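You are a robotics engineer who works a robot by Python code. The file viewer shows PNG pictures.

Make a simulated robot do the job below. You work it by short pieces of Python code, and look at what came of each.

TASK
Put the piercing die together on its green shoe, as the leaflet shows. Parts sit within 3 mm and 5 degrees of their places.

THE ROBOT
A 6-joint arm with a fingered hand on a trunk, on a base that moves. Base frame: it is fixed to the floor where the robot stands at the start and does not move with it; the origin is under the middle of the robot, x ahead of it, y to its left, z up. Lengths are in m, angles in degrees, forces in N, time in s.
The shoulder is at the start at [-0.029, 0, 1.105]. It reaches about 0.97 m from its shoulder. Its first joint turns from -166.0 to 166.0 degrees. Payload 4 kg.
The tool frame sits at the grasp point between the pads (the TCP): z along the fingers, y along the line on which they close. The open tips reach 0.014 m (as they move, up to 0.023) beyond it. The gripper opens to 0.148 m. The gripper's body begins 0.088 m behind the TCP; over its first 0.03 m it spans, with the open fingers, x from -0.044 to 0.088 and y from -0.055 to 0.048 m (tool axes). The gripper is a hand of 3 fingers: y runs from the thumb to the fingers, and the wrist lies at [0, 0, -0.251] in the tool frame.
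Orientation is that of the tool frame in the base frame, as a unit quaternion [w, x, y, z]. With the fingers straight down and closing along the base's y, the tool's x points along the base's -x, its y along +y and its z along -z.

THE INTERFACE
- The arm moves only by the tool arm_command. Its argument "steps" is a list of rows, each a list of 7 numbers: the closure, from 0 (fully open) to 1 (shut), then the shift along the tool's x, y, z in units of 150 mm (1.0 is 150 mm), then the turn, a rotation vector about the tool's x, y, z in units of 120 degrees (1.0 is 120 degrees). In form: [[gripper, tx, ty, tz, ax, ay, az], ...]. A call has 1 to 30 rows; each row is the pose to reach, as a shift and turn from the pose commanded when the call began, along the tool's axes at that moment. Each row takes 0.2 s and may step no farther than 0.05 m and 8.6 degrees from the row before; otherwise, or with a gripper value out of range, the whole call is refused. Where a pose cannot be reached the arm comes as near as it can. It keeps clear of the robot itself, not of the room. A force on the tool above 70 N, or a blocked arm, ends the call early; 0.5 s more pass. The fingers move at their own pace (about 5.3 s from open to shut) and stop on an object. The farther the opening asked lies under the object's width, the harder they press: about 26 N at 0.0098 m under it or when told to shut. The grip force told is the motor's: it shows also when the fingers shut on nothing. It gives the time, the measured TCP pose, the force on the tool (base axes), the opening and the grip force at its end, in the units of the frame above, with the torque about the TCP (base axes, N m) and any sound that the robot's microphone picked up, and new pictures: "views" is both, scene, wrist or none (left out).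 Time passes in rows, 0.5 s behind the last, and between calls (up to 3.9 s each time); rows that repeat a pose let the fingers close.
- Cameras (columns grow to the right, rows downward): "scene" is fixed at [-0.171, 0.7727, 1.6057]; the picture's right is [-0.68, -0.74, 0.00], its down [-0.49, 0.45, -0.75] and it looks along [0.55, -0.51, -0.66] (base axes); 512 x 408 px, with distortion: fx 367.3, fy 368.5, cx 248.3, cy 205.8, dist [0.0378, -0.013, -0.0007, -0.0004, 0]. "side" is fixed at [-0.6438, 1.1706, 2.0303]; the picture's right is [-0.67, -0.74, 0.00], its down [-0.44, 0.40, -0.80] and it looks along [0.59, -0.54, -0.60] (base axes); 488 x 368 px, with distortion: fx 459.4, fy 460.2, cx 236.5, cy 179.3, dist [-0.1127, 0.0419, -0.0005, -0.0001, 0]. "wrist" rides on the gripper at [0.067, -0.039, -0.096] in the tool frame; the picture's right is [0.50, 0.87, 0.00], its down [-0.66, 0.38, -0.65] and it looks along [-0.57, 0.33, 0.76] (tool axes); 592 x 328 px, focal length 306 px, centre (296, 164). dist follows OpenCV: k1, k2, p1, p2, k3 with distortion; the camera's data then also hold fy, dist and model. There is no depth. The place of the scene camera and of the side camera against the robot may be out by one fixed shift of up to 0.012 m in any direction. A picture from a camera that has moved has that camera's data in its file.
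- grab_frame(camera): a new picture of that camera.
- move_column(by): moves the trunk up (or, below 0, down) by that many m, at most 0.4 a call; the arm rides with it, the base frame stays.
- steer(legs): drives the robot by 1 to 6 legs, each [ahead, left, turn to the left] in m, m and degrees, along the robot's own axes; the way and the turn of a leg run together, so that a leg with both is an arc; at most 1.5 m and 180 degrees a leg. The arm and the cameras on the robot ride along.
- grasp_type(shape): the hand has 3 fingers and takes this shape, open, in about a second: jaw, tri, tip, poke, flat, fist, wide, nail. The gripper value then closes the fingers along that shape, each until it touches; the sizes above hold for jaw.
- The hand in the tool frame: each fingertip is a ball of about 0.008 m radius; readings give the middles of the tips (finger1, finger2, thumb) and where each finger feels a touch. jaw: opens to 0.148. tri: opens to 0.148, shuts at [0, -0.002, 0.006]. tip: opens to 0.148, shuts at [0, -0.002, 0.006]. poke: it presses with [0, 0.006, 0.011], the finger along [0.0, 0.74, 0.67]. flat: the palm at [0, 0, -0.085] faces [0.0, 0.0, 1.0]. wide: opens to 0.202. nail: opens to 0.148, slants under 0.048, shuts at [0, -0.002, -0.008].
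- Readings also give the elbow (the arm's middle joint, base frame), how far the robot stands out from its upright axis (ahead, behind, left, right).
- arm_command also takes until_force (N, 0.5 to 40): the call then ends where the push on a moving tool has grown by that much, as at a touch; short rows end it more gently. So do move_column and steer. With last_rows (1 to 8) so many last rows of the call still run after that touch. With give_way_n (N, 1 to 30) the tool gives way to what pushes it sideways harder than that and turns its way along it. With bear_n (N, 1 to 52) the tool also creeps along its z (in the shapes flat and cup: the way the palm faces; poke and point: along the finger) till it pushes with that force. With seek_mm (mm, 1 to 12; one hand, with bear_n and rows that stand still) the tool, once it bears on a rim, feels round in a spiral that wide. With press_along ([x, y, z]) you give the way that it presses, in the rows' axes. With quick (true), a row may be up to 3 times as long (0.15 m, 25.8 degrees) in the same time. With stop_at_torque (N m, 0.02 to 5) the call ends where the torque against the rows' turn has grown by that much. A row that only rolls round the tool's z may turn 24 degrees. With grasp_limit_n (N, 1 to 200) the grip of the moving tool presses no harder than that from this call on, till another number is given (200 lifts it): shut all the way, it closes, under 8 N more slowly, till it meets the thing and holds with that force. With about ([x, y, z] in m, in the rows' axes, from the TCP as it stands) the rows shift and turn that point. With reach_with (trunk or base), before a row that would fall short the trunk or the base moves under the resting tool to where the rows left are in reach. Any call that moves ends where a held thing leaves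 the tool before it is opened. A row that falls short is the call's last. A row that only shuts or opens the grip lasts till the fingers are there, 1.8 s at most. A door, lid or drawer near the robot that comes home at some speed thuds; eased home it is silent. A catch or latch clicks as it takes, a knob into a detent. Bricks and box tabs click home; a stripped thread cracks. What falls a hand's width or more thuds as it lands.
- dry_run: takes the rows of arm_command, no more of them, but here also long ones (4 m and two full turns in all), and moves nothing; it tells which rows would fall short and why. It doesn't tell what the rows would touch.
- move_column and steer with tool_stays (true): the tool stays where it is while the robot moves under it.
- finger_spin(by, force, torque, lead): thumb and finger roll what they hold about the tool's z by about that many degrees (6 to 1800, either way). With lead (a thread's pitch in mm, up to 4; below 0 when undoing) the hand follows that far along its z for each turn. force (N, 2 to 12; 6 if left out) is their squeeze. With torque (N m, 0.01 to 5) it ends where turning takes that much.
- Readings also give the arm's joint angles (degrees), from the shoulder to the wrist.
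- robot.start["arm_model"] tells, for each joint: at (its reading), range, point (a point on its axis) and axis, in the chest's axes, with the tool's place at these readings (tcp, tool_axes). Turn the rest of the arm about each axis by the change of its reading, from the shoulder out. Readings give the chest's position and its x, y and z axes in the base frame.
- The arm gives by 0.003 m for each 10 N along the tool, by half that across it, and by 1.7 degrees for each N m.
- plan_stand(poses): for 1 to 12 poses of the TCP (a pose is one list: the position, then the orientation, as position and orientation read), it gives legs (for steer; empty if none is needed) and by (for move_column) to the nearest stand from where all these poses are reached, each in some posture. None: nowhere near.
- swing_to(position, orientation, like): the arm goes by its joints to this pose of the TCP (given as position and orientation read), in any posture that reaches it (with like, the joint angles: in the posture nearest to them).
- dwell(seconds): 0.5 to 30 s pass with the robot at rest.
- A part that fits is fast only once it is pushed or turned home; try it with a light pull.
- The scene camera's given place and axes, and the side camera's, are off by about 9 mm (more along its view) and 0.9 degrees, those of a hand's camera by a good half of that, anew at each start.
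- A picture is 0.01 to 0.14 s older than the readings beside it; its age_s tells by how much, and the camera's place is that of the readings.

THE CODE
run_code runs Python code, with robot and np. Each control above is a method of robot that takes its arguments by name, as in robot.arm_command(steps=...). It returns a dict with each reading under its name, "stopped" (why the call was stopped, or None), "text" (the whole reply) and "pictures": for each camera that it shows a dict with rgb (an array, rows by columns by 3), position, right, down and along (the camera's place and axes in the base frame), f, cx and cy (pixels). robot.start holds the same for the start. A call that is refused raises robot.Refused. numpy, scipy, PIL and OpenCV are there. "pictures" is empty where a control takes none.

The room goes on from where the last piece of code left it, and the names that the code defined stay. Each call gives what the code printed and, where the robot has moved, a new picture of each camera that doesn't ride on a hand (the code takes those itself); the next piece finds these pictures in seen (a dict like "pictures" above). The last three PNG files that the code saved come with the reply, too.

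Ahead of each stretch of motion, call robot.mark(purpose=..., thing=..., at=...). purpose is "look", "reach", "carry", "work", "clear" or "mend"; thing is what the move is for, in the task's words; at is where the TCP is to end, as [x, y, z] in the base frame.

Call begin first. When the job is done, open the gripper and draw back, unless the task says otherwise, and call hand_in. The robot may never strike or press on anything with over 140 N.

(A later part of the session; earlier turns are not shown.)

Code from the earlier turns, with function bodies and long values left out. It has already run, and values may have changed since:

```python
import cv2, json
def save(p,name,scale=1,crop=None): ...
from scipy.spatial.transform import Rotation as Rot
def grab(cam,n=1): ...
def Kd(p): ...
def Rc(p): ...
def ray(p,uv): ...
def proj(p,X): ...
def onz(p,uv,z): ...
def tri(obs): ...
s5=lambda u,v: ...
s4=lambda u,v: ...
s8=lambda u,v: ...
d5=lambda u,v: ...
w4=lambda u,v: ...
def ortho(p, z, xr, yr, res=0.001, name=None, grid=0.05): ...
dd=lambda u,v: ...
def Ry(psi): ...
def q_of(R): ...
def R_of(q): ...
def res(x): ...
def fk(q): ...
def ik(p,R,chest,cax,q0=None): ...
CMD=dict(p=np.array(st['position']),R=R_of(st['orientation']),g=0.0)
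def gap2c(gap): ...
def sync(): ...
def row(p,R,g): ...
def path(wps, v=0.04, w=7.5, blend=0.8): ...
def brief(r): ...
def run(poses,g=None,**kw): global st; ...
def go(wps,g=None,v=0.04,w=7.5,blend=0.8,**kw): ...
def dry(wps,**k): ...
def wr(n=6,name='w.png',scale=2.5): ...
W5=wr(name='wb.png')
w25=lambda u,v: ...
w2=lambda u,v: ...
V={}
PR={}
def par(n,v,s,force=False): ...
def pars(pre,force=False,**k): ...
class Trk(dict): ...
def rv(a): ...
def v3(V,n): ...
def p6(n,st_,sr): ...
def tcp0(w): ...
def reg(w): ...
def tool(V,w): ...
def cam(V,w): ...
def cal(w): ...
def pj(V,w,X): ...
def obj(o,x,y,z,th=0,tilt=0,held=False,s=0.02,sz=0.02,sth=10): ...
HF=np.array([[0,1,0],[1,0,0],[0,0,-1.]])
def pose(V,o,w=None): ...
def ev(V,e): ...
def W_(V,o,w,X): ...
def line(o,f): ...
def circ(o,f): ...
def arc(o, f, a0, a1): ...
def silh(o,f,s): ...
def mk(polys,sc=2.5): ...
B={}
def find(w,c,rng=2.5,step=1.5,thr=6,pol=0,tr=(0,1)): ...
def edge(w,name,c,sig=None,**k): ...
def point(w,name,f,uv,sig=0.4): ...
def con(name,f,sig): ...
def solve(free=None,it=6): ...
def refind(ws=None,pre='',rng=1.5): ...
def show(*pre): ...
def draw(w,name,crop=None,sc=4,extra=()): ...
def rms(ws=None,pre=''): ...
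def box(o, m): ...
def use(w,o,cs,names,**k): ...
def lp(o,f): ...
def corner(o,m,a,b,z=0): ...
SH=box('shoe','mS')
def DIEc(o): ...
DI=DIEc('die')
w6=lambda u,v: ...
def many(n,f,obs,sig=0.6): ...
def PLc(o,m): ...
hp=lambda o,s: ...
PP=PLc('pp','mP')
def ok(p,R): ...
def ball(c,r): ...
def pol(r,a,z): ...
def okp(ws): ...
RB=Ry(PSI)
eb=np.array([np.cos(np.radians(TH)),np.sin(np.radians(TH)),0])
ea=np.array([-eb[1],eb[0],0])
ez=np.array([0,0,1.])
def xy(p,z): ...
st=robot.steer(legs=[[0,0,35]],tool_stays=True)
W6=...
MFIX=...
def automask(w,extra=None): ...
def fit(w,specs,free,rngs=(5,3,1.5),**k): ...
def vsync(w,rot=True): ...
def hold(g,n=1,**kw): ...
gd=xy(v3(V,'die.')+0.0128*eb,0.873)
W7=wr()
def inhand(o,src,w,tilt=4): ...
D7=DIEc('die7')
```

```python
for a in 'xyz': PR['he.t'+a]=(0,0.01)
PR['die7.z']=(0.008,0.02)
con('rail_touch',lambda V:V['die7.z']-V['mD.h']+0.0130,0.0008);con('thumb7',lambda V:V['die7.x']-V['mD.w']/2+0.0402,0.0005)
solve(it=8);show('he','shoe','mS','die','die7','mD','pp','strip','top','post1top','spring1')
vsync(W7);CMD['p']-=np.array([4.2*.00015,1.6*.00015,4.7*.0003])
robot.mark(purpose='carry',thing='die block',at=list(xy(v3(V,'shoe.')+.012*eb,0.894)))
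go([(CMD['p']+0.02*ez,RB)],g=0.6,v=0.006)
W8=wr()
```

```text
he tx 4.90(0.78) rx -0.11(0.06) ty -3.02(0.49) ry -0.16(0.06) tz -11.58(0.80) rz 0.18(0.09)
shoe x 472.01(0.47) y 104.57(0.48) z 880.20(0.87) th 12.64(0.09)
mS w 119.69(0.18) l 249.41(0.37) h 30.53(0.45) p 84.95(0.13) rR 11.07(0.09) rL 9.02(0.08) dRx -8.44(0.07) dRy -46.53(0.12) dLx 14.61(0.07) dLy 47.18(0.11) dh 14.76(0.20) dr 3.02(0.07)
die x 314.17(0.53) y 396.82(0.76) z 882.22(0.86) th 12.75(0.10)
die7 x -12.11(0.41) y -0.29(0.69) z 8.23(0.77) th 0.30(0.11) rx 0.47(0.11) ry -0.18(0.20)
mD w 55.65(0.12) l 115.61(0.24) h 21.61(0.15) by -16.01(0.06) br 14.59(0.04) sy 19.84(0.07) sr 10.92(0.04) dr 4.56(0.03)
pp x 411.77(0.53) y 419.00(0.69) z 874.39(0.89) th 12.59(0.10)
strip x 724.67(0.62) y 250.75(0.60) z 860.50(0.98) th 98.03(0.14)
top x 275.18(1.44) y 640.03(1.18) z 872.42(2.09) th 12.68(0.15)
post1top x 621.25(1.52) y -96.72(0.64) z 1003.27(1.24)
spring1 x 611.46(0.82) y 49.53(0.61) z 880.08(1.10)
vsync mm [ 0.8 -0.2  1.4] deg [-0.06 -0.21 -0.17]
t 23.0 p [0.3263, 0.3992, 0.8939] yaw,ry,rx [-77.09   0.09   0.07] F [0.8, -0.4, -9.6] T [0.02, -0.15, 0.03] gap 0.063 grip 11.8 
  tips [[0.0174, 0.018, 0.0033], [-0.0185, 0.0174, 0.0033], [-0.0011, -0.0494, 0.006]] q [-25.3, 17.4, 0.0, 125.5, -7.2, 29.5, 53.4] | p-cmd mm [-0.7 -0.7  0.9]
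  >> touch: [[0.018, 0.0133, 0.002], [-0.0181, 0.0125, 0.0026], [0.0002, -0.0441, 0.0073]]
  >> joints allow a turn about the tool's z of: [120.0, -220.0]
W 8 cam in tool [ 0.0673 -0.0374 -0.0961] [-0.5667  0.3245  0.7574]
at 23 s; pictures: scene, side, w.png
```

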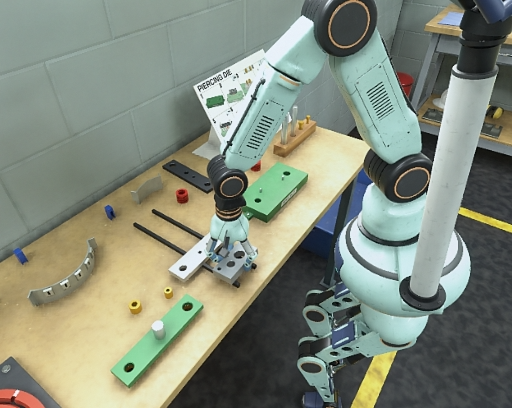

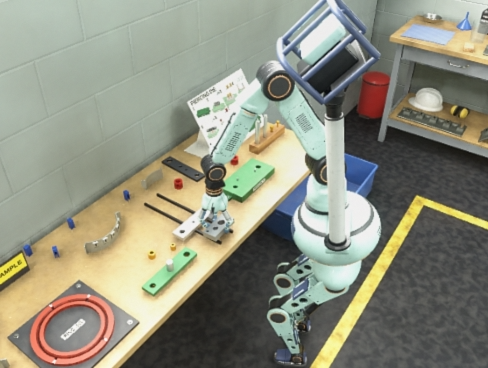

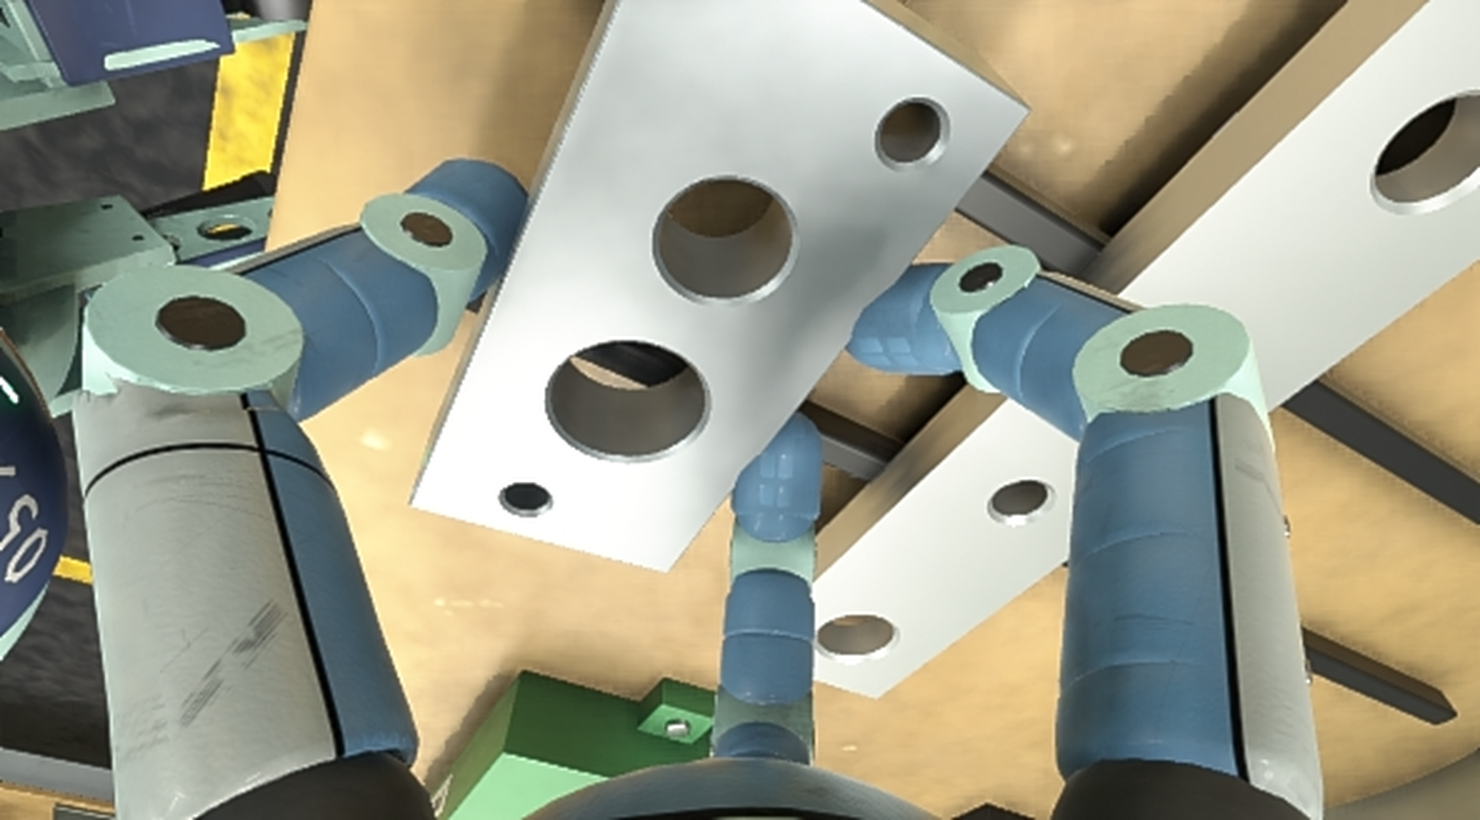

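```python
def DIEc(o):
    d=box(o,'mD');ch=lambda V:-V['mD.ch']
    d['b']=circ(o,lambda V:(0,V['mD.by'],0,V['mD.br']));d['s']=circ(o,lambda V:(0,V['mD.sy'],0,V['mD.sr']))
    d['dR']=circ(o,lambda V:(V['mS.dRx'],V['mS.dRy'],-.0005,V['mD.dr']));d['dL']=circ(o,lambda V:(V['mS.dLx'],V['mS.dLy'],-.0005,V['mD.dr']))
    d['bb']=arc(o,lambda V:(0,V['mD.by'],-V['mD.h'],V['mD.br']-.0007),135,225);d['sb']=arc(o,lambda V:(0,V['mD.sy'],-V['mD.h'],V['mD.sr']-.0007),135,225);return d
def drop(w,pre):
    for k in [k for k,b in B.items() if b['w'] is w and b['name'].startswith(pre)]: del B[k]
automask(W8);obj('die8',-.015,0,.003,0,tilt=10,held=True);D8=DIEc('die8')
for n,f,uv in (('a',corner('die8','mD',-1,-1),(413,505)),('b',corner('die8','mD',1,-1),(668,571)),('c',corner('die8','mD',1,1),(1029,109)),('d',lp('die8',lambda V:(0,V['mD.sy'],0)),(726,243))): point(W8,'tmp'+n,f,w25(*uv))
solve(['die8.']);drop(W8,'tmp')
fit(W8,[('die8',D8,'F K R L b s bb sb l'),('pp',PP,'F K f hR b')],['die8'],rngs=(3,2,1.5))
show('die8','W8');print(tool(V,W8)[0],pose(V,'die8',W8)[0]);rms([W8])
def touches(o):
    p,R=pose(V,o);print('touch in part frame mm',[np.round(R.T@(HF.T@np.array(t)-p)*1e3,1).tolist() if t is not None and len(t) else None for t in st.get('touch',[])])
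touches('die8')
draw(W8,'w.png',(130,0,500,290),4,[ball(t,.008) for t in W8['tips']]+[ball(t,.001) for t in st['touch']])
save(grab('scene',6),'s.png',10,(180,210,280,300))
```

```text
die8 x -14.60(0.04) y 0.43(0.03) z 3.68(0.08) th 0.67(0.06) rx -1.34(0.07) ry 4.51(0.15)
W8 tx -0.48(0.23) rx -0.02(0.06) ty -0.69(0.19) ry -0.01(0.07) tz -0.40(0.26) rz 0.00(0.05)
[0.3262 0.3989 0.8937] [0.3119 0.3961 0.8974]
W8 die8:F -0.34/0.55; W8 die8:K 0.45/0.70; W8 die8:R 0.01/0.14; W8 die8:L -0.25/0.33; W8 die8:b -0.10/0.40; W8 die8:s -0.36/0.65; W8 die8:bb -0.42/0.55; W8 die8:sb -0.23/0.25; W8 die8:l 0.57/0.62; W8 pp:F -0.12/0.15; W8 pp:K -0.12/0.17; W8 pp:f 0.00/0.25; W8 pp:hR 0.25/0.26; W8 pp:b 0.00/0.45
touch in part frame mm [[28.4, 17.3, -3.1], [27.3, -18.7, -4.6], [-28.5, 0.4, -13.3]]
at 23 s; pictures: w.png, s.png
```

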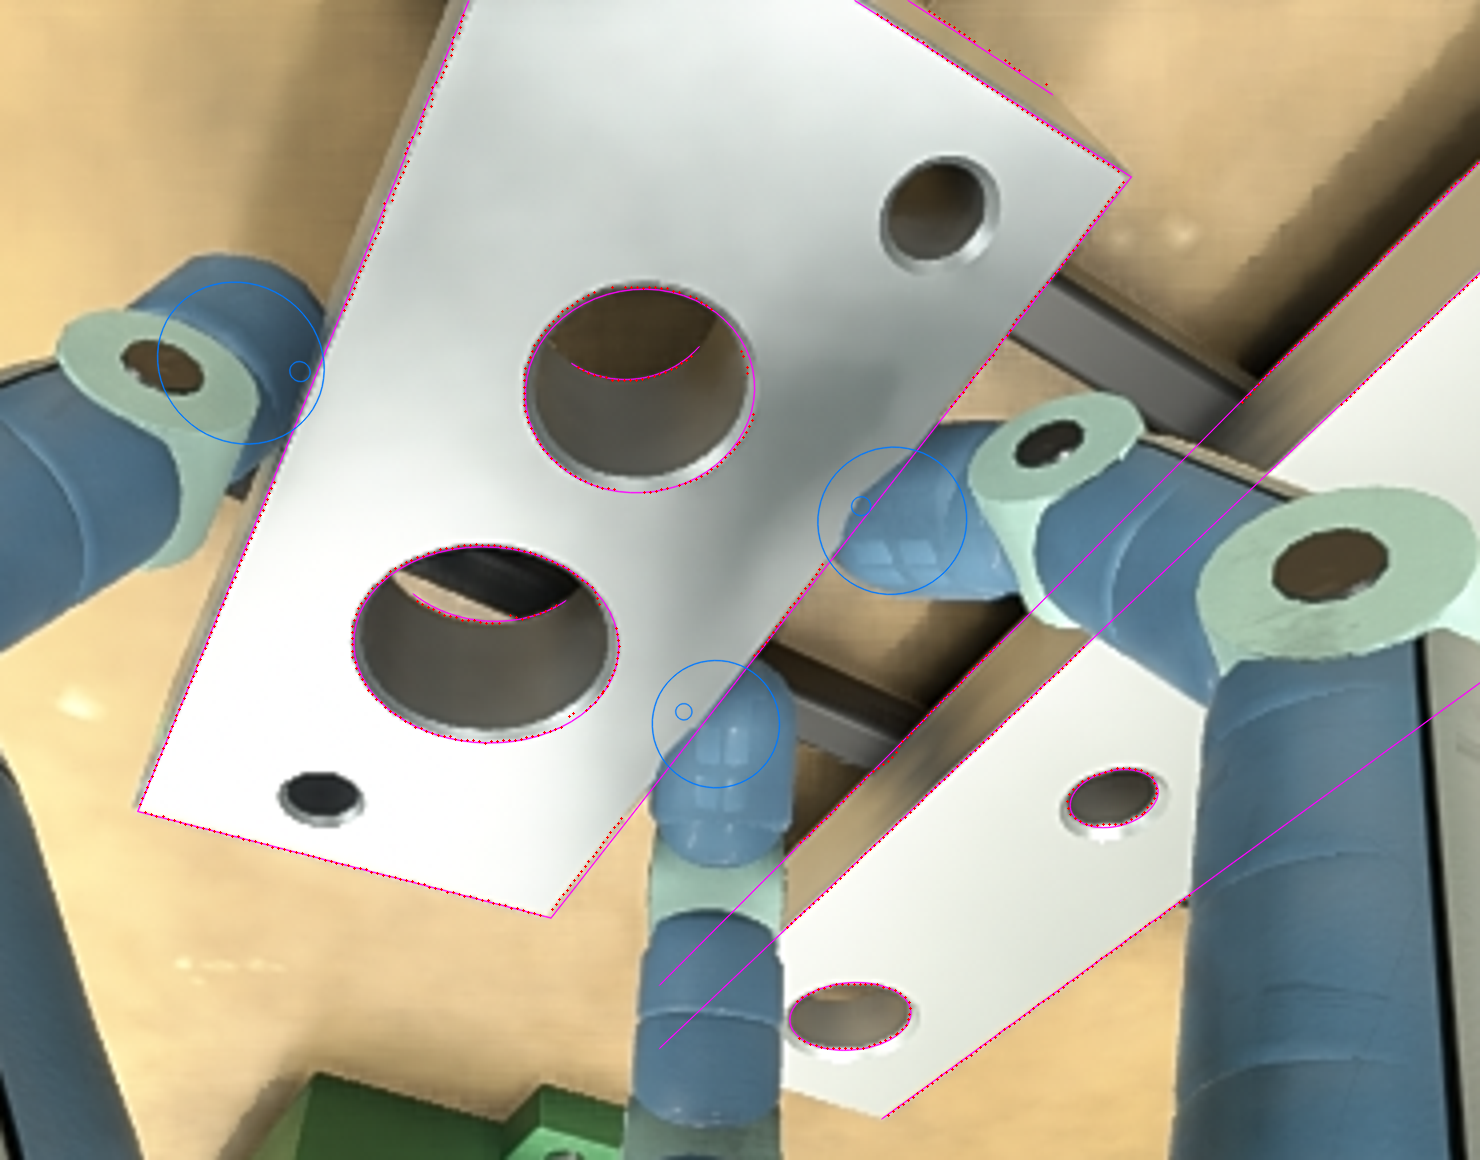

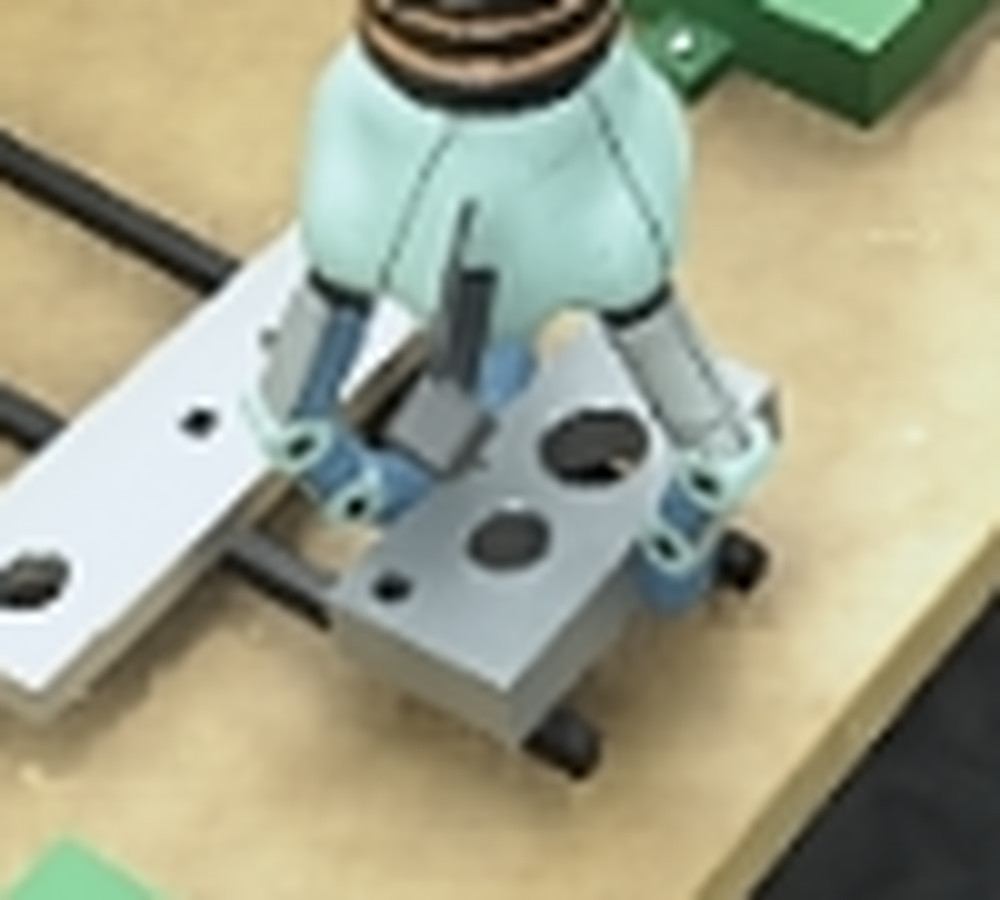

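```python
st=robot.dwell(seconds=0.5);brief(st)
W9=wr(name=None);automask(W9)
def again(o,src):
    obj(o,V[src+'.x'],V[src+'.y'],V[src+'.z'],V[src+'.th'],tilt=6,held=True,s=.005,sz=.005,sth=5 if PR[src+'.th'][1]>0 else 0)
    for k in ('rx','ry'): par(o+'.'+k,V[src+'.'+k],PR[src+'.'+k][1],True)
again('die9','die8');D9=DIEc('die9')
fit(W9,[('die9',D9,'F K R L b s bb sb l'),('pp',PP,'F K f hR b')],['die9'],rngs=(3,2,1.5));show('die8','die9');touches('die9')
print(np.abs(W9['rgb'].astype(int)-W8['rgb']).mean(),np.abs(W9['rgb'].astype(int)-W8['rgb']).max())
```

```text
t 23.5 p [0.3264, 0.3993, 0.8938] yaw,ry,rx [-77.09   0.09   0.07] F [-0.6, -0.2, -8.8] T [0.01, -0.18, 0.0] gap 0.0648 grip 14.6 
  tips [[0.0206, 0.0183, 0.0033], [-0.0204, 0.0172, 0.0028], [-0.0011, -0.0494, 0.006]] q [-25.3, 17.4, 0.0, 125.5, -7.2, 29.4, 53.4] | p-cmd mm [-0.6 -0.6  0.8]
  >> mean force: [-0.05, -0.08, -9.17]
  >> touch: [[0.0209, 0.0122, 0.0033], [-0.0206, 0.0118, 0.0023], [0.0006, -0.0439, 0.0067]]
W 9 cam in tool [ 0.0673 -0.0375 -0.096 ] [-0.5666  0.3245  0.7574]
die8 x -14.60(0.04) y 0.43(0.03) z 3.68(0.08) th 0.67(0.06) rx -1.34(0.07) ry 4.51(0.15)
die9 x -16.04(0.04) y 0.63(0.05) z 1.82(0.19) th -0.97(0.06) rx -1.89(0.16) ry 1.81(0.23)
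touch in part frame mm [[28.0, 20.9, -3.6], [28.3, -20.6, -3.9], [-27.6, -0.2, -9.4]]
11.11081184080422 243
at 23 s; pictures: scene, side
```

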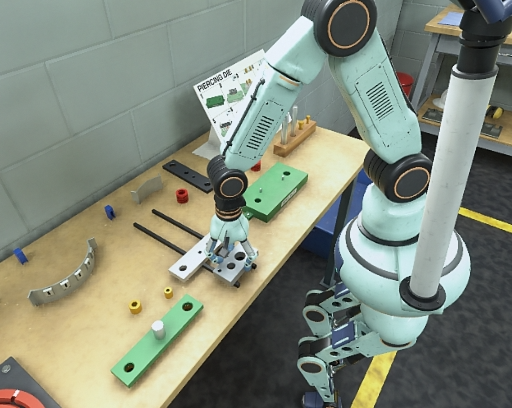

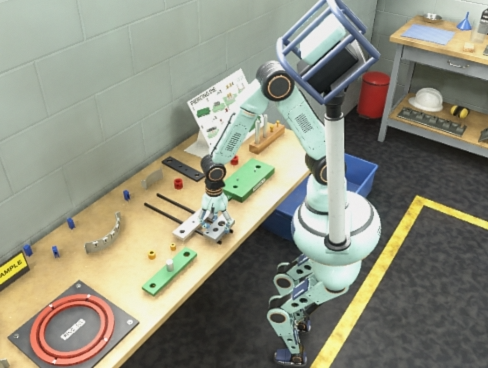

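```python
draw(W9,'w.png',None,2.5,[ball(t,.008) for t in W9['tips']]+[ball(t,.001) for t in st['touch']]);rms([W9]);print(st['text'],W8['age_s'],W9['age_s'])
x=grab('wrist',6);print(np.abs(W9['rgb'].astype(int)-x['rgb']).mean());save(x,'wa.png',2.5)
```

```text
W9 die9:F -0.13/0.51; W9 die9:K 0.16/1.02; W9 die9:R -0.19/0.62; W9 die9:L -0.07/0.28; W9 die9:b 0.23/0.76; W9 die9:s 0.31/0.67; W9 die9:bb -0.55/0.62; W9 die9:sb 0.47/0.46; W9 pp:F -0.13/0.17; W9 pp:K -0.13/0.18; W9 pp:f 0.12/0.21; W9 pp:hR 0.11/0.32; W9 pp:b 0.08/0.41
time_s: 23.5
position: [0.3264, 0.3993, 0.8938]
orientation: [-0.001, 0.623, 0.782, 0.0]
wrist_force: [-0.6, -0.2, -8.8]
mean force: [-0.05, -0.08, -9.17]
ft_torque: [0.01, -0.18, 0.0]
finger_gap: 0.0648
grasp_force: 14.6
shape: jaw
fingertips: [[0.0206, 0.0183, 0.0033], [-0.0204, 0.0172, 0.0028], [-0.0011, -0.0494, 0.006]]
touch: [[0.0209, 0.0122, 0.0033], [-0.0206, 0.0118, 0.0023], [0.0006, -0.0439, 0.0067]]
joint angles: [-25.3, 17.4, 0.0, 125.5, -7.2, 29.4, 53.4]
elbow: [0.2405, 0.2153, 1.4294]
trunk travel left (down, up): [-0.256, 0.061]
robot x, y, heading: [0.1466, 0.0746, 35.0]
stands out: [0.393, 0.289, 0.334, 0.26]
chest position: [0.1019, 0.0408, 1.1092]
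chest axes: [[0.8105, 0.5663, -0.1499], [-0.5728, 0.8197, -0.0002], [0.1228, 0.086, 0.9887]] 0.076 0.087
5.937848481103054
at 23 s; pictures: w.png, wa.png
```

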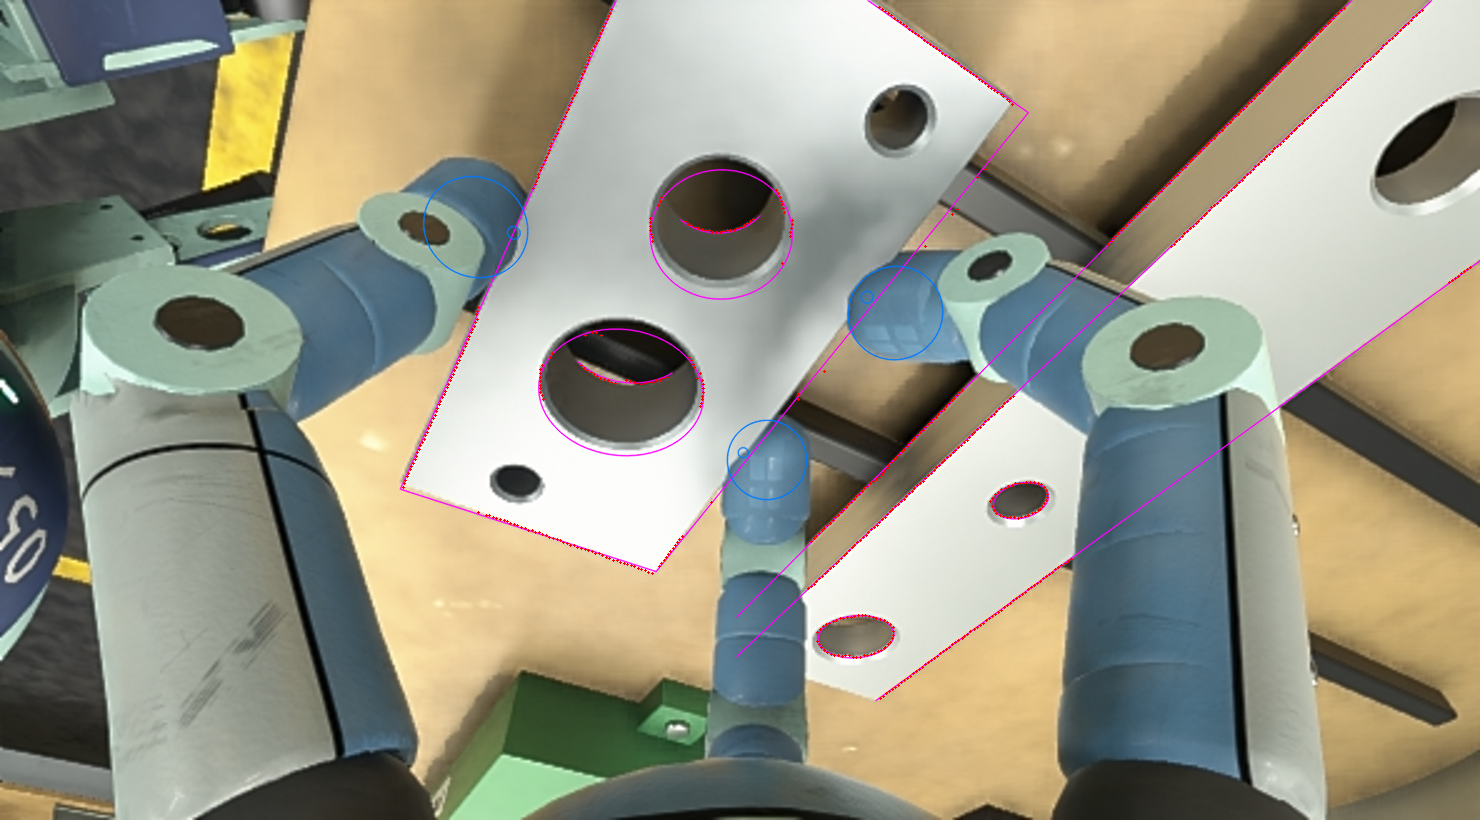

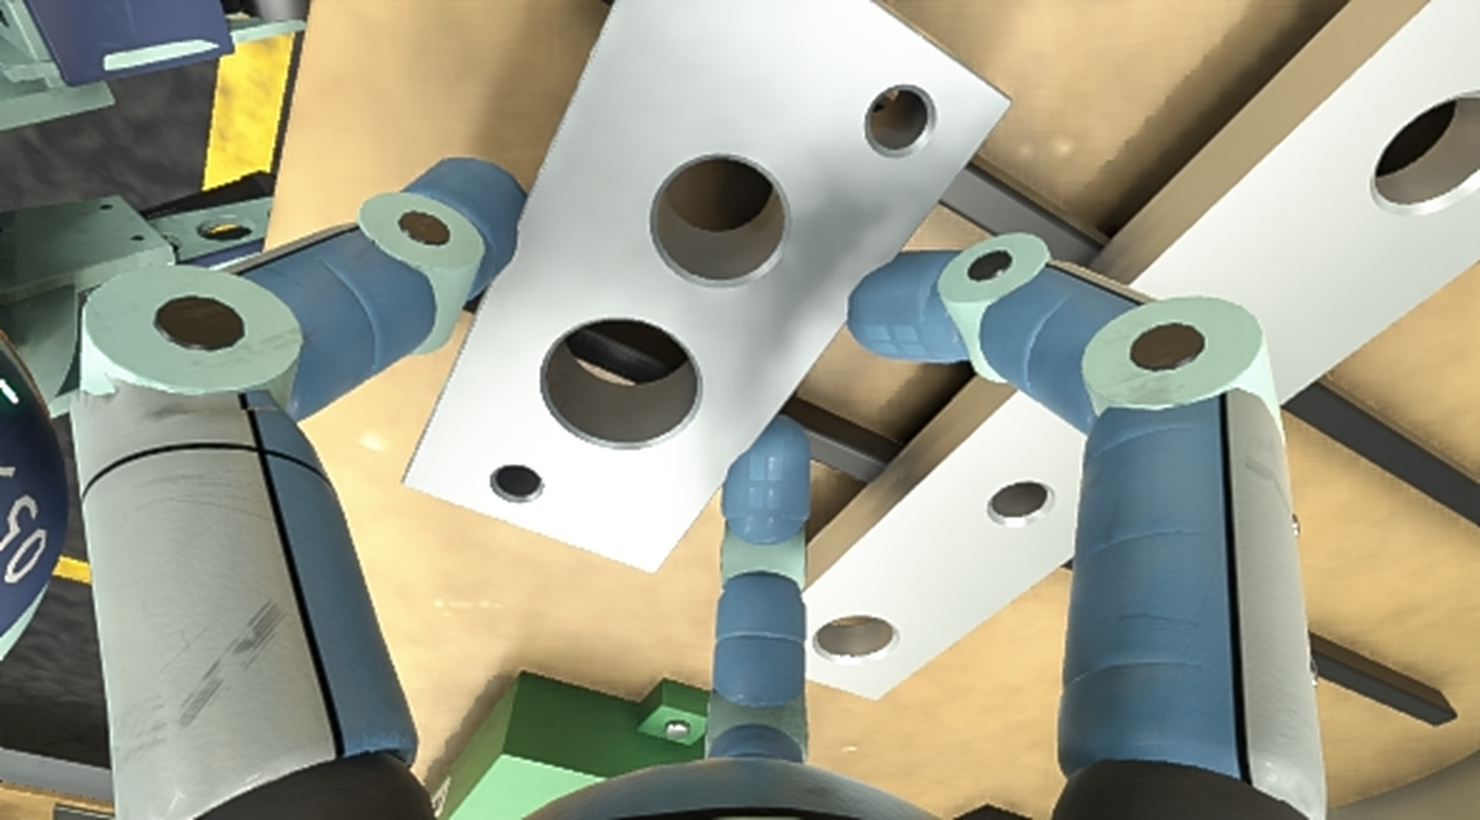

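```python
def seed(w,o,lst,sc=2.5):
    drop(w,o+':')
    for i,(f,uv) in enumerate(lst): point(w,'tmp%d'%i,f,np.array(uv)/sc)
    solve([o+'.'],it=10);drop(w,'tmp')
seed(W9,'die9',[(corner('die9','mD',-1,-1),(403,482)),(corner('die9','mD',1,-1),(654,573)),(corner('die9','mD',1,1),(1012,100)),(lp('die9',lambda V:(0,V['mD.sy'],0)),(720,223))])
fit(W9,[('die9',D9,'F K R L b s bb sb')],['die9'],rngs=(3,2,1.5));show('die8','die9');touches('die9');rms([W9],'die')
print([corner('die9','mD',a,b,1)(V,W9)[0] for a in(-1,1) for b in (-1,1)],V['die.z']-V['mD.h'])
```

```text
die8 x -14.60(0.04) y 0.43(0.03) z 3.68(0.08) th 0.67(0.06) rx -1.34(0.07) ry 4.51(0.15)
die9 x -16.07(0.04) y 0.00(0.04) z -1.80(0.09) th -0.79(0.06) rx -5.01(0.10) ry -0.27(0.16)
touch in part frame mm [[28.0, 21.3, 0.2], [28.1, -20.1, -2.4], [-27.9, 0.6, -4.7]]
W9 die9:F -0.21/0.41; W9 die9:K 0.13/0.46; W9 die9:R 0.01/0.15; W9 die9:L 0.00/0.25; W9 die9:b -0.06/0.40; W9 die9:s 0.04/0.64; W9 die9:bb -0.15/0.54; W9 die9:sb 0.03/0.19
[array([0.2959, 0.3316, 0.8749]), array([0.2718, 0.4442, 0.865 ]), array([0.3504, 0.3433, 0.8751]), array([0.3262, 0.4559, 0.8652])] 0.8606045312697792
at 23 s; pictures: none, as the robot has not moved
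```

```python
p0=CMD['p'].copy()
robot.mark(purpose='mend',thing='die block',at=list(p0-0.011*ez))
run([(p0-0.008*ez,RB),(p0-0.011*ez,RB)])
hold(gap2c(0.112))
W10=wr();automask(W10)
```

```text
t 24.4 p [0.325, 0.3989, 0.8851] yaw,ry,rx [-77.18   0.11   0.23] F [0.0, -0.9, -5.3] T [0.21, -0.11, 0.03] gap 0.0653 grip 15.8 
  tips [[0.0196, 0.0169, 0.0028], [-0.0202, 0.0162, 0.0026], [0.0, -0.0504, 0.0057]] q [-25.2, 18.6, 0.0, 125.8, -7.2, 27.8, 53.4] | p-cmd mm [-2.  -1.   3.1]
  >> touch: [[0.0194, 0.0123, 0.0022], [-0.0203, 0.0107, 0.0028], [-0.0003, -0.0455, 0.0069]]
  >> joints allow a turn about the tool's z of: [120.0, -220.0]
t 25.8 p [0.3251, 0.3986, 0.882] yaw,ry,rx [-77.09   0.46  -0.22] F [-0.3, 0.2, 0.6] T [0.01, 0.0, -0.01] gap 0.1131 grip 0.0 
  tips [[0.0562, 0.0326, 0.0048], [-0.0551, 0.0322, 0.0055], [0.0011, -0.064, 0.0063]] q [-25.1, 19.0, 0.0, 125.4, -6.9, 28.3, 53.1] | p-cmd mm [-1.9 -1.3 -0. ]
  >> mean force: [0.04, -0.23, -0.72]
  >> joints allow a turn about the tool's z of: [120.0, -220.0]
W 10 cam in tool [ 0.0663 -0.038  -0.0974] [-0.5655  0.3245  0.7582]
at 26 s; pictures: scene, side, w.png
```

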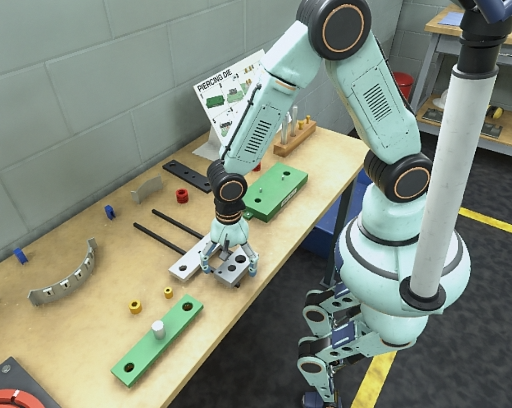

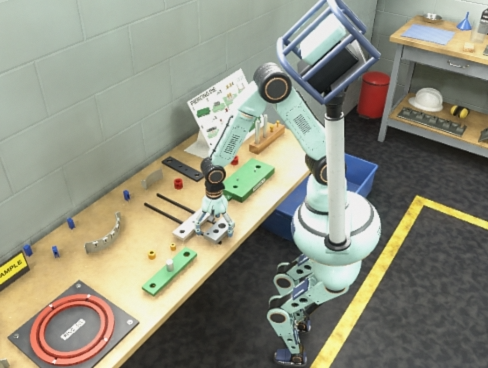

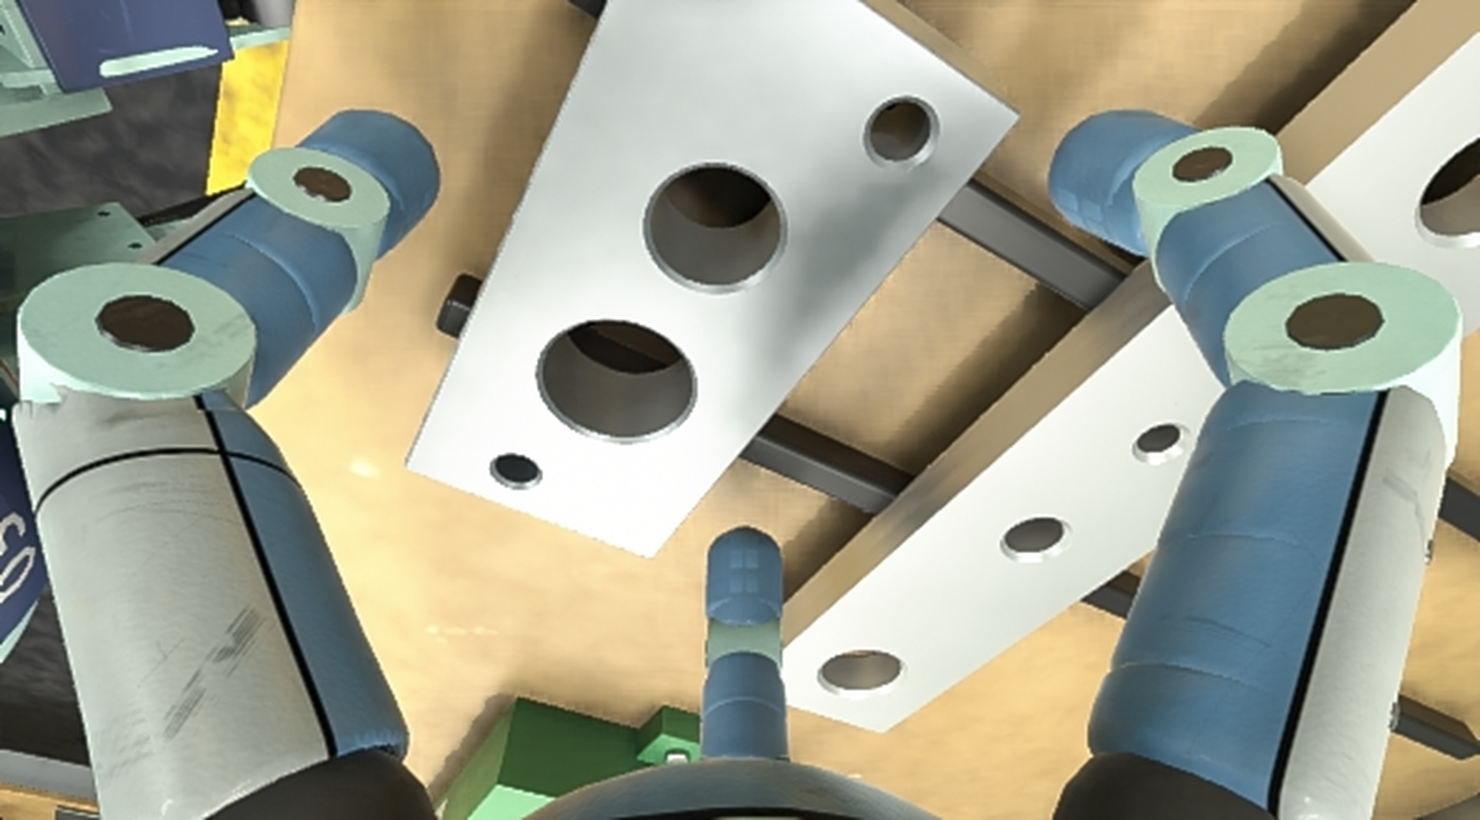

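```python
obj('dieb',0.309,0.396,V['die.z'],12.6,sz=.0002);DB=DIEc('dieb')
fit(W10,[('pp',PP,'F K f hR b s')],[])
seed(W10,'dieb',[(corner('dieb','mD',-1,-1),(407,465)),(corner('dieb','mD',1,-1),(653,558)),(corner('dieb','mD',1,1),(1018,117))])
fit(W10,[('dieb',DB,'F K R L b s bb sb')],['dieb'],rngs=(3,1.5));show('dieb');vsync(W10)
gd=xy(v3(V,'dieb.')+0.017*eb,0.8765)
robot.mark(purpose='mend',thing='die block',at=list(gd))
go([(gd,Ry(V['dieb.th']-90))],v=0.01,blend=.4)
hold(1.0)
st=robot.dwell(seconds=0.6);brief(st)
W11=wr();automask(W11)
```

```text
dieb x 309.30(0.16) y 394.95(0.14) z 882.26(0.15) th 11.85(0.08)
vsync mm [-1.3 -0.9  0.9] deg [-0.18  0.54  0.26]
t 26.6 p [0.325, 0.3996, 0.8759] yaw,ry,rx [-78.39  -0.23   0.11] F [-0.1, -0.6, -0.5] T [-0.03, 0.0, 0.02] gap 0.1133 grip 0.1 
  tips [[0.0562, 0.0326, 0.0048], [-0.0551, 0.0322, 0.0055], [0.0011, -0.064, 0.0063]] q [-25.3, 19.8, 0.0, 126.0, -8.4, 26.5, 56.0] | p-cmd mm [-0.9  0.9 -0.6]
  >> joints allow a turn about the tool's z of: [110.0, -230.0]
t 28.7 p [0.3262, 0.3987, 0.8743] yaw,ry,rx [-78.39  -0.47   0.21] F [1.0, 0.0, -0.2] T [0.06, -0.15, -0.03] gap 0.0763 grip 25.7 
  tips [[0.0436, 0.0231, 0.0059], [-0.0405, 0.022, 0.0053], [-0.0003, -0.0436, 0.0048]] q [-25.4, 19.8, 0.0, 126.1, -8.9, 26.2, 56.5] | p-cmd mm [ 0.3  0.  -2.2]
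  >> mean force: [0.0, -0.12, 0.13]
  >> touch: [[0.0424, 0.0235, 0.0125], [-0.0398, 0.0234, 0.0121], [-0.0005, -0.0392, 0.0051]]
  >> joints allow a turn about the tool's z of: [110.0, -230.0]
t 29.3 p [0.3262, 0.3987, 0.8742] yaw,ry,rx [-78.39  -0.47   0.21] F [3.2, 0.5, -0.5] T [0.06, -0.17, 0.03] gap 0.0762 grip 25.8 
  tips [[0.0436, 0.0231, 0.0059], [-0.0405, 0.022, 0.0053], [-0.0003, -0.0436, 0.0048]] q [-25.4, 19.8, 0.0, 126.1, -9.0, 26.2, 56.5] | p-cmd mm [ 0.3  0.  -2.3]
  >> mean force: [2.05, 0.47, 0.29]
  >> touch: [[0.0423, 0.0245, 0.0138], [-0.0403, 0.0226, 0.0122], [-0.0004, -0.0385, 0.0051]]
W 11 cam in tool [ 0.0679 -0.0373 -0.097 ] [-0.5668  0.3257  0.7568]
at 29 s; pictures: scene, side, w.png
```

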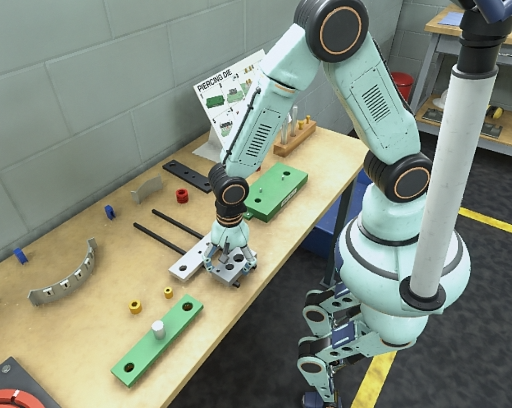

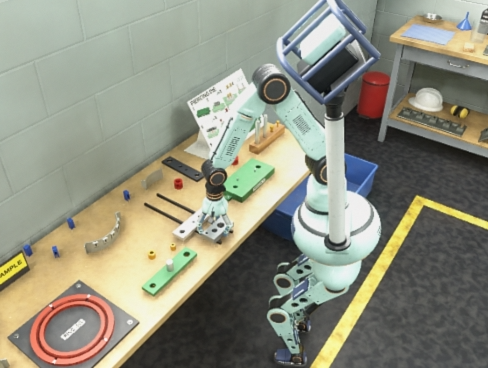

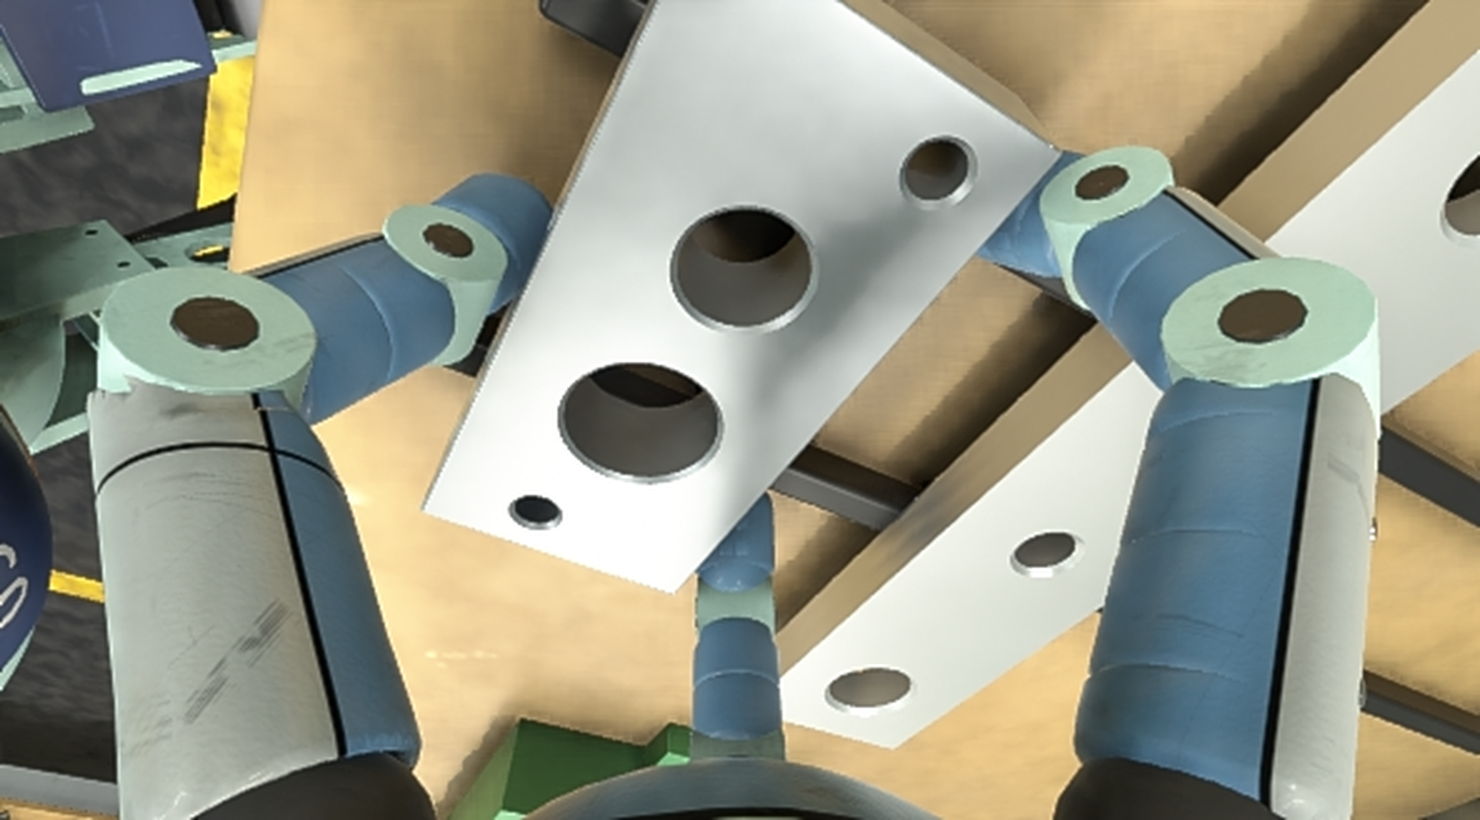

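```python
fit(W11,[('pp',PP,'F K f hR b')],[]);inhand('die11','dieb',W11);V['die11.x']=-.011;D11=DIEc('die11');fit(W11,[('die11',D11,'F K R L b s bb sb')],['die11']);show('die11');print(tool(V,W11)[0]);vsync(W11)
gd=xy(CMD['p']+0.004*eb,0.8785)
robot.mark(purpose='mend',thing='die block',at=list(gd))
Rg=Ry(V['dieb.th']-90)
run([(CMD['p'],CMD['R']),((CMD['p']+gd)/2,Rg),(gd,Rg)],gap2c(0.094))
print('z',st['position'][2])
hold(1.0)
st=robot.dwell(seconds=0.6);brief(st)
W12=wr();automask(W12)
```

```text
die11 x -11.15(0.04) y -0.71(0.04) z 6.56(0.09) th -0.25(0.06) rx -0.25(0.08) ry 0.25(0.14)
[0.3267 0.3992 0.8753]
vsync mm [ 0.8  0.6 -1.2] deg [ 0.2  -0.48 -0.25]
t 30.9 p [0.3294, 0.3995, 0.8796] yaw,ry,rx [-77.91   0.14  -0.18] F [0.2, 0.1, 0.4] T [0.02, 0.03, 0.01] gap 0.0957 grip 0.1 
  tips [[0.0478, 0.0271, 0.0057], [-0.0471, 0.0274, 0.0063], [-0.0001, -0.0549, 0.0065]] q [-24.8, 19.7, 0.0, 125.0, -7.6, 28.0, 54.1] | p-cmd mm [-1.2 -0.6  1.1]
  >> joints allow a turn about the tool's z of: [120.0, -220.0]
z 0.8796
t 33.4 p [0.331, 0.4006, 0.8789] yaw,ry,rx [-77.82   0.38  -0.28] F [2.9, 0.0, -0.4] T [0.0, 0.03, 0.0] gap 0.0591 grip 26.3 
  tips [[0.0121, 0.0161, 0.0021], [-0.0109, 0.0154, 0.0018], [-0.0007, -0.0484, 0.0054]] q [-24.7, 19.8, 0.0, 124.8, -7.3, 28.1, 53.7] | p-cmd mm [0.4 0.5 0.4]
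  >> mean force: [0.63, 0.2, 0.19]
  >> touch: [[0.0123, 0.012, 0.0016], [-0.0107, 0.0109, 0.0018], [-0.0004, -0.046, 0.006]]
  >> joints allow a turn about the tool's z of: [120.0, -220.0]
t 34.0 p [0.3309, 0.4005, 0.8789] yaw,ry,rx [-77.91   0.14  -0.18] F [1.6, 0.9, 0.4] T [0.01, -0.04, 0.0] gap 0.0603 grip 25.8 
  tips [[0.0119, 0.0136, 0.002], [-0.0119, 0.0133, 0.0007], [-0.0002, -0.0508, 0.0059]] q [-24.7, 19.7, 0.0, 125.0, -7.6, 28.0, 54.1] | p-cmd mm [0.3 0.4 0.4]
  >> mean force: [2.42, 0.5, -0.44]
  >> touch: [[0.0126, 0.0094, 0.0037], [-0.0123, 0.0088, 0.0023], [0.0002, -0.047, 0.0062]]
W 12 cam in tool [ 0.0658 -0.0369 -0.0965] [-0.5673  0.3264  0.756 ]
at 34 s; pictures: scene, side, w.png
```

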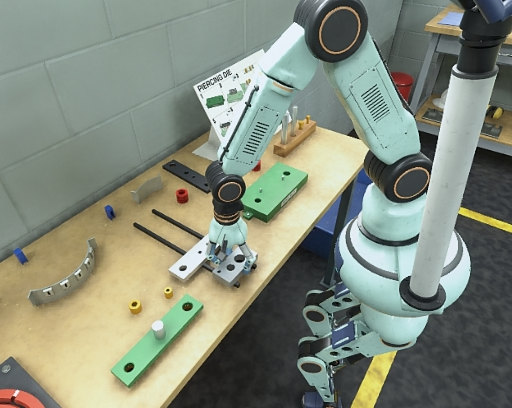

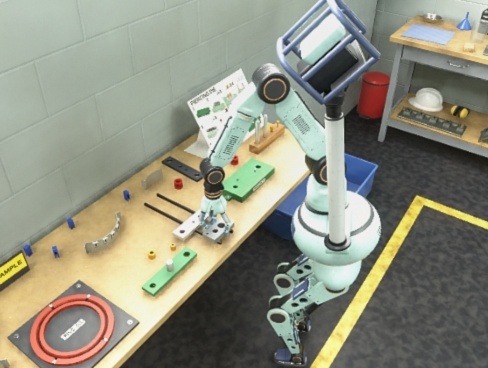

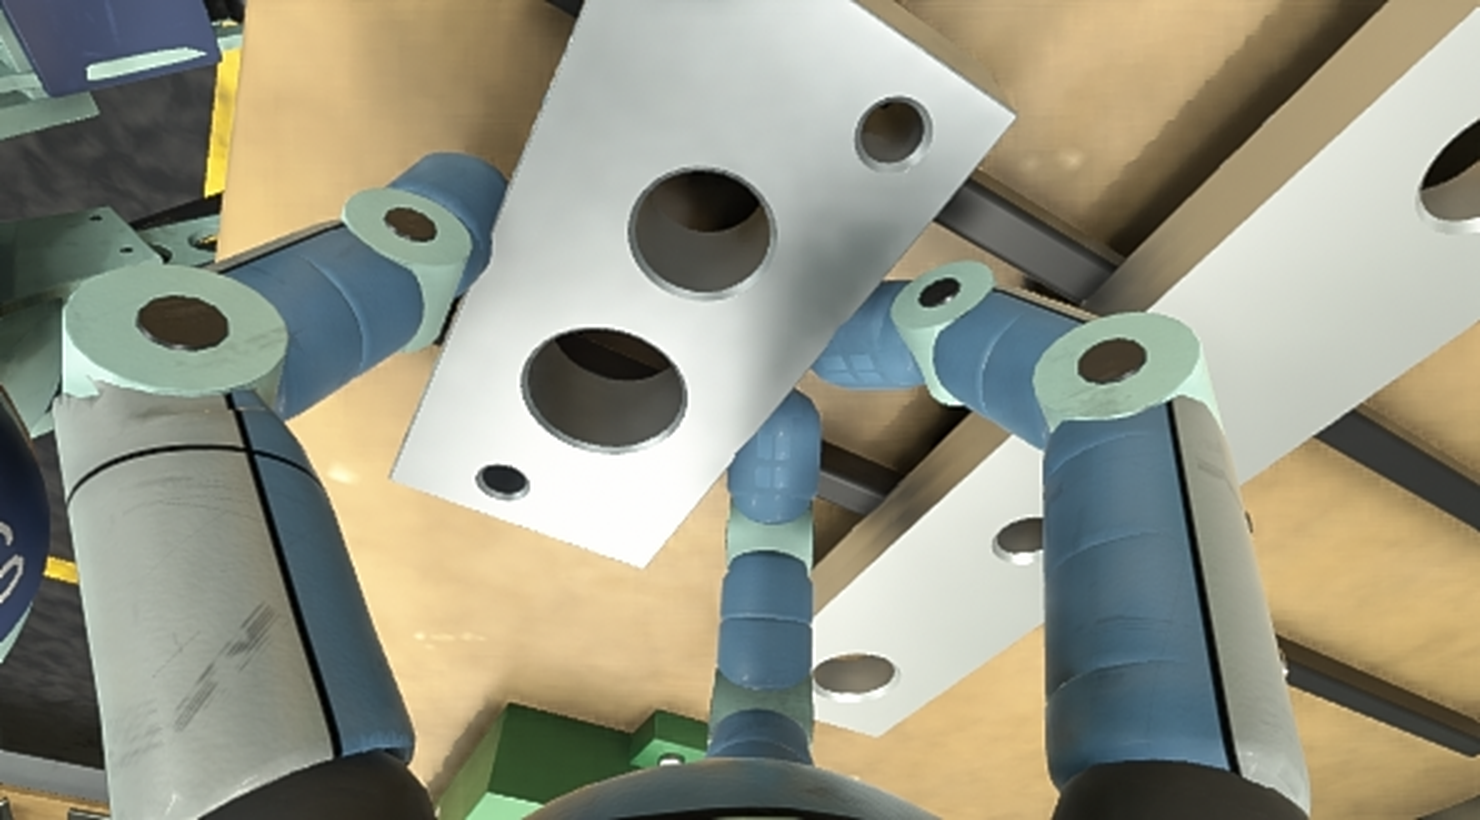

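```python
fit(W12,[('pp',PP,'F K f hR')],[]);again('die12','die11');D12=DIEc('die12')
seed(W12,'die12',[(corner('die12','mD',-1,-1),(390,477)),(corner('die12','mD',1,-1),(642,569)),(corner('die12','mD',1,1),(1016,117))])
fit(W12,[('die12',D12,'F K R L b s bb sb')],['die12']);show('die12');touches('die12')
robot.mark(purpose='carry',thing='die block',at=list(xy(v3(V,'shoe.')+.019*eb,0.899)))
go([(CMD['p']+0.014*ez,None)],v=0.005)
W13=wr();automask(W13)
again('die13','die12');D13=DIEc('die13');fit(W13,[('die13',D13,'F K R L b s')],['die13'],rngs=(9,6,4,2));show('die13');touches('die13');rms([W13],'die')
```

```text
die12 x -18.97(0.04) y -0.08(0.04) z 3.22(0.08) th -0.59(0.06) rx 0.34(0.08) ry -0.61(0.16)
touch in part frame mm [[28.2, 12.9, -7.3], [27.8, -12.0, -5.7], [-28.1, -0.1, -9.1]]
t 35.4 p [0.3309, 0.4008, 0.8938] yaw,ry,rx [-77.91   0.23  -0.11] F [-0.2, 0.2, -9.5] T [0.03, -0.19, 0.01] gap 0.0607 grip 25.7 
  tips [[0.0134, 0.0136, 0.0017], [-0.0121, 0.0128, 0.0024], [0.0, -0.0518, 0.0064]] q [-24.7, 17.9, 0.0, 124.6, -6.8, 30.1, 53.2] | p-cmd mm [0.3 0.7 1.3]
  >> touch: [[0.0128, 0.0082, 0.003], [-0.0126, 0.0079, 0.0034], [0.0001, -0.0482, 0.0062]]
  >> joints allow a turn about the tool's z of: [120.0, -220.0]
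W 13 cam in tool [ 0.066  -0.0367 -0.095 ] [-0.5671  0.3265  0.7562]
die13 x -20.19(0.04) y 0.05(0.04) z 2.65(0.09) th -0.38(0.07) rx 0.19(0.09) ry -0.02(0.22)
touch in part frame mm [[28.3, 12.9, -5.7], [28.2, -12.5, -6.0], [-28.0, -0.2, -8.8]]
W13 die13:F -0.46/0.55; W13 die13:K 0.18/0.40; W13 die13:R -0.06/0.16; W13 die13:L 0.01/0.21; W13 die13:b -0.05/0.24; W13 die13:s -0.41/0.98
at 35 s; pictures: scene, side, w.png
```

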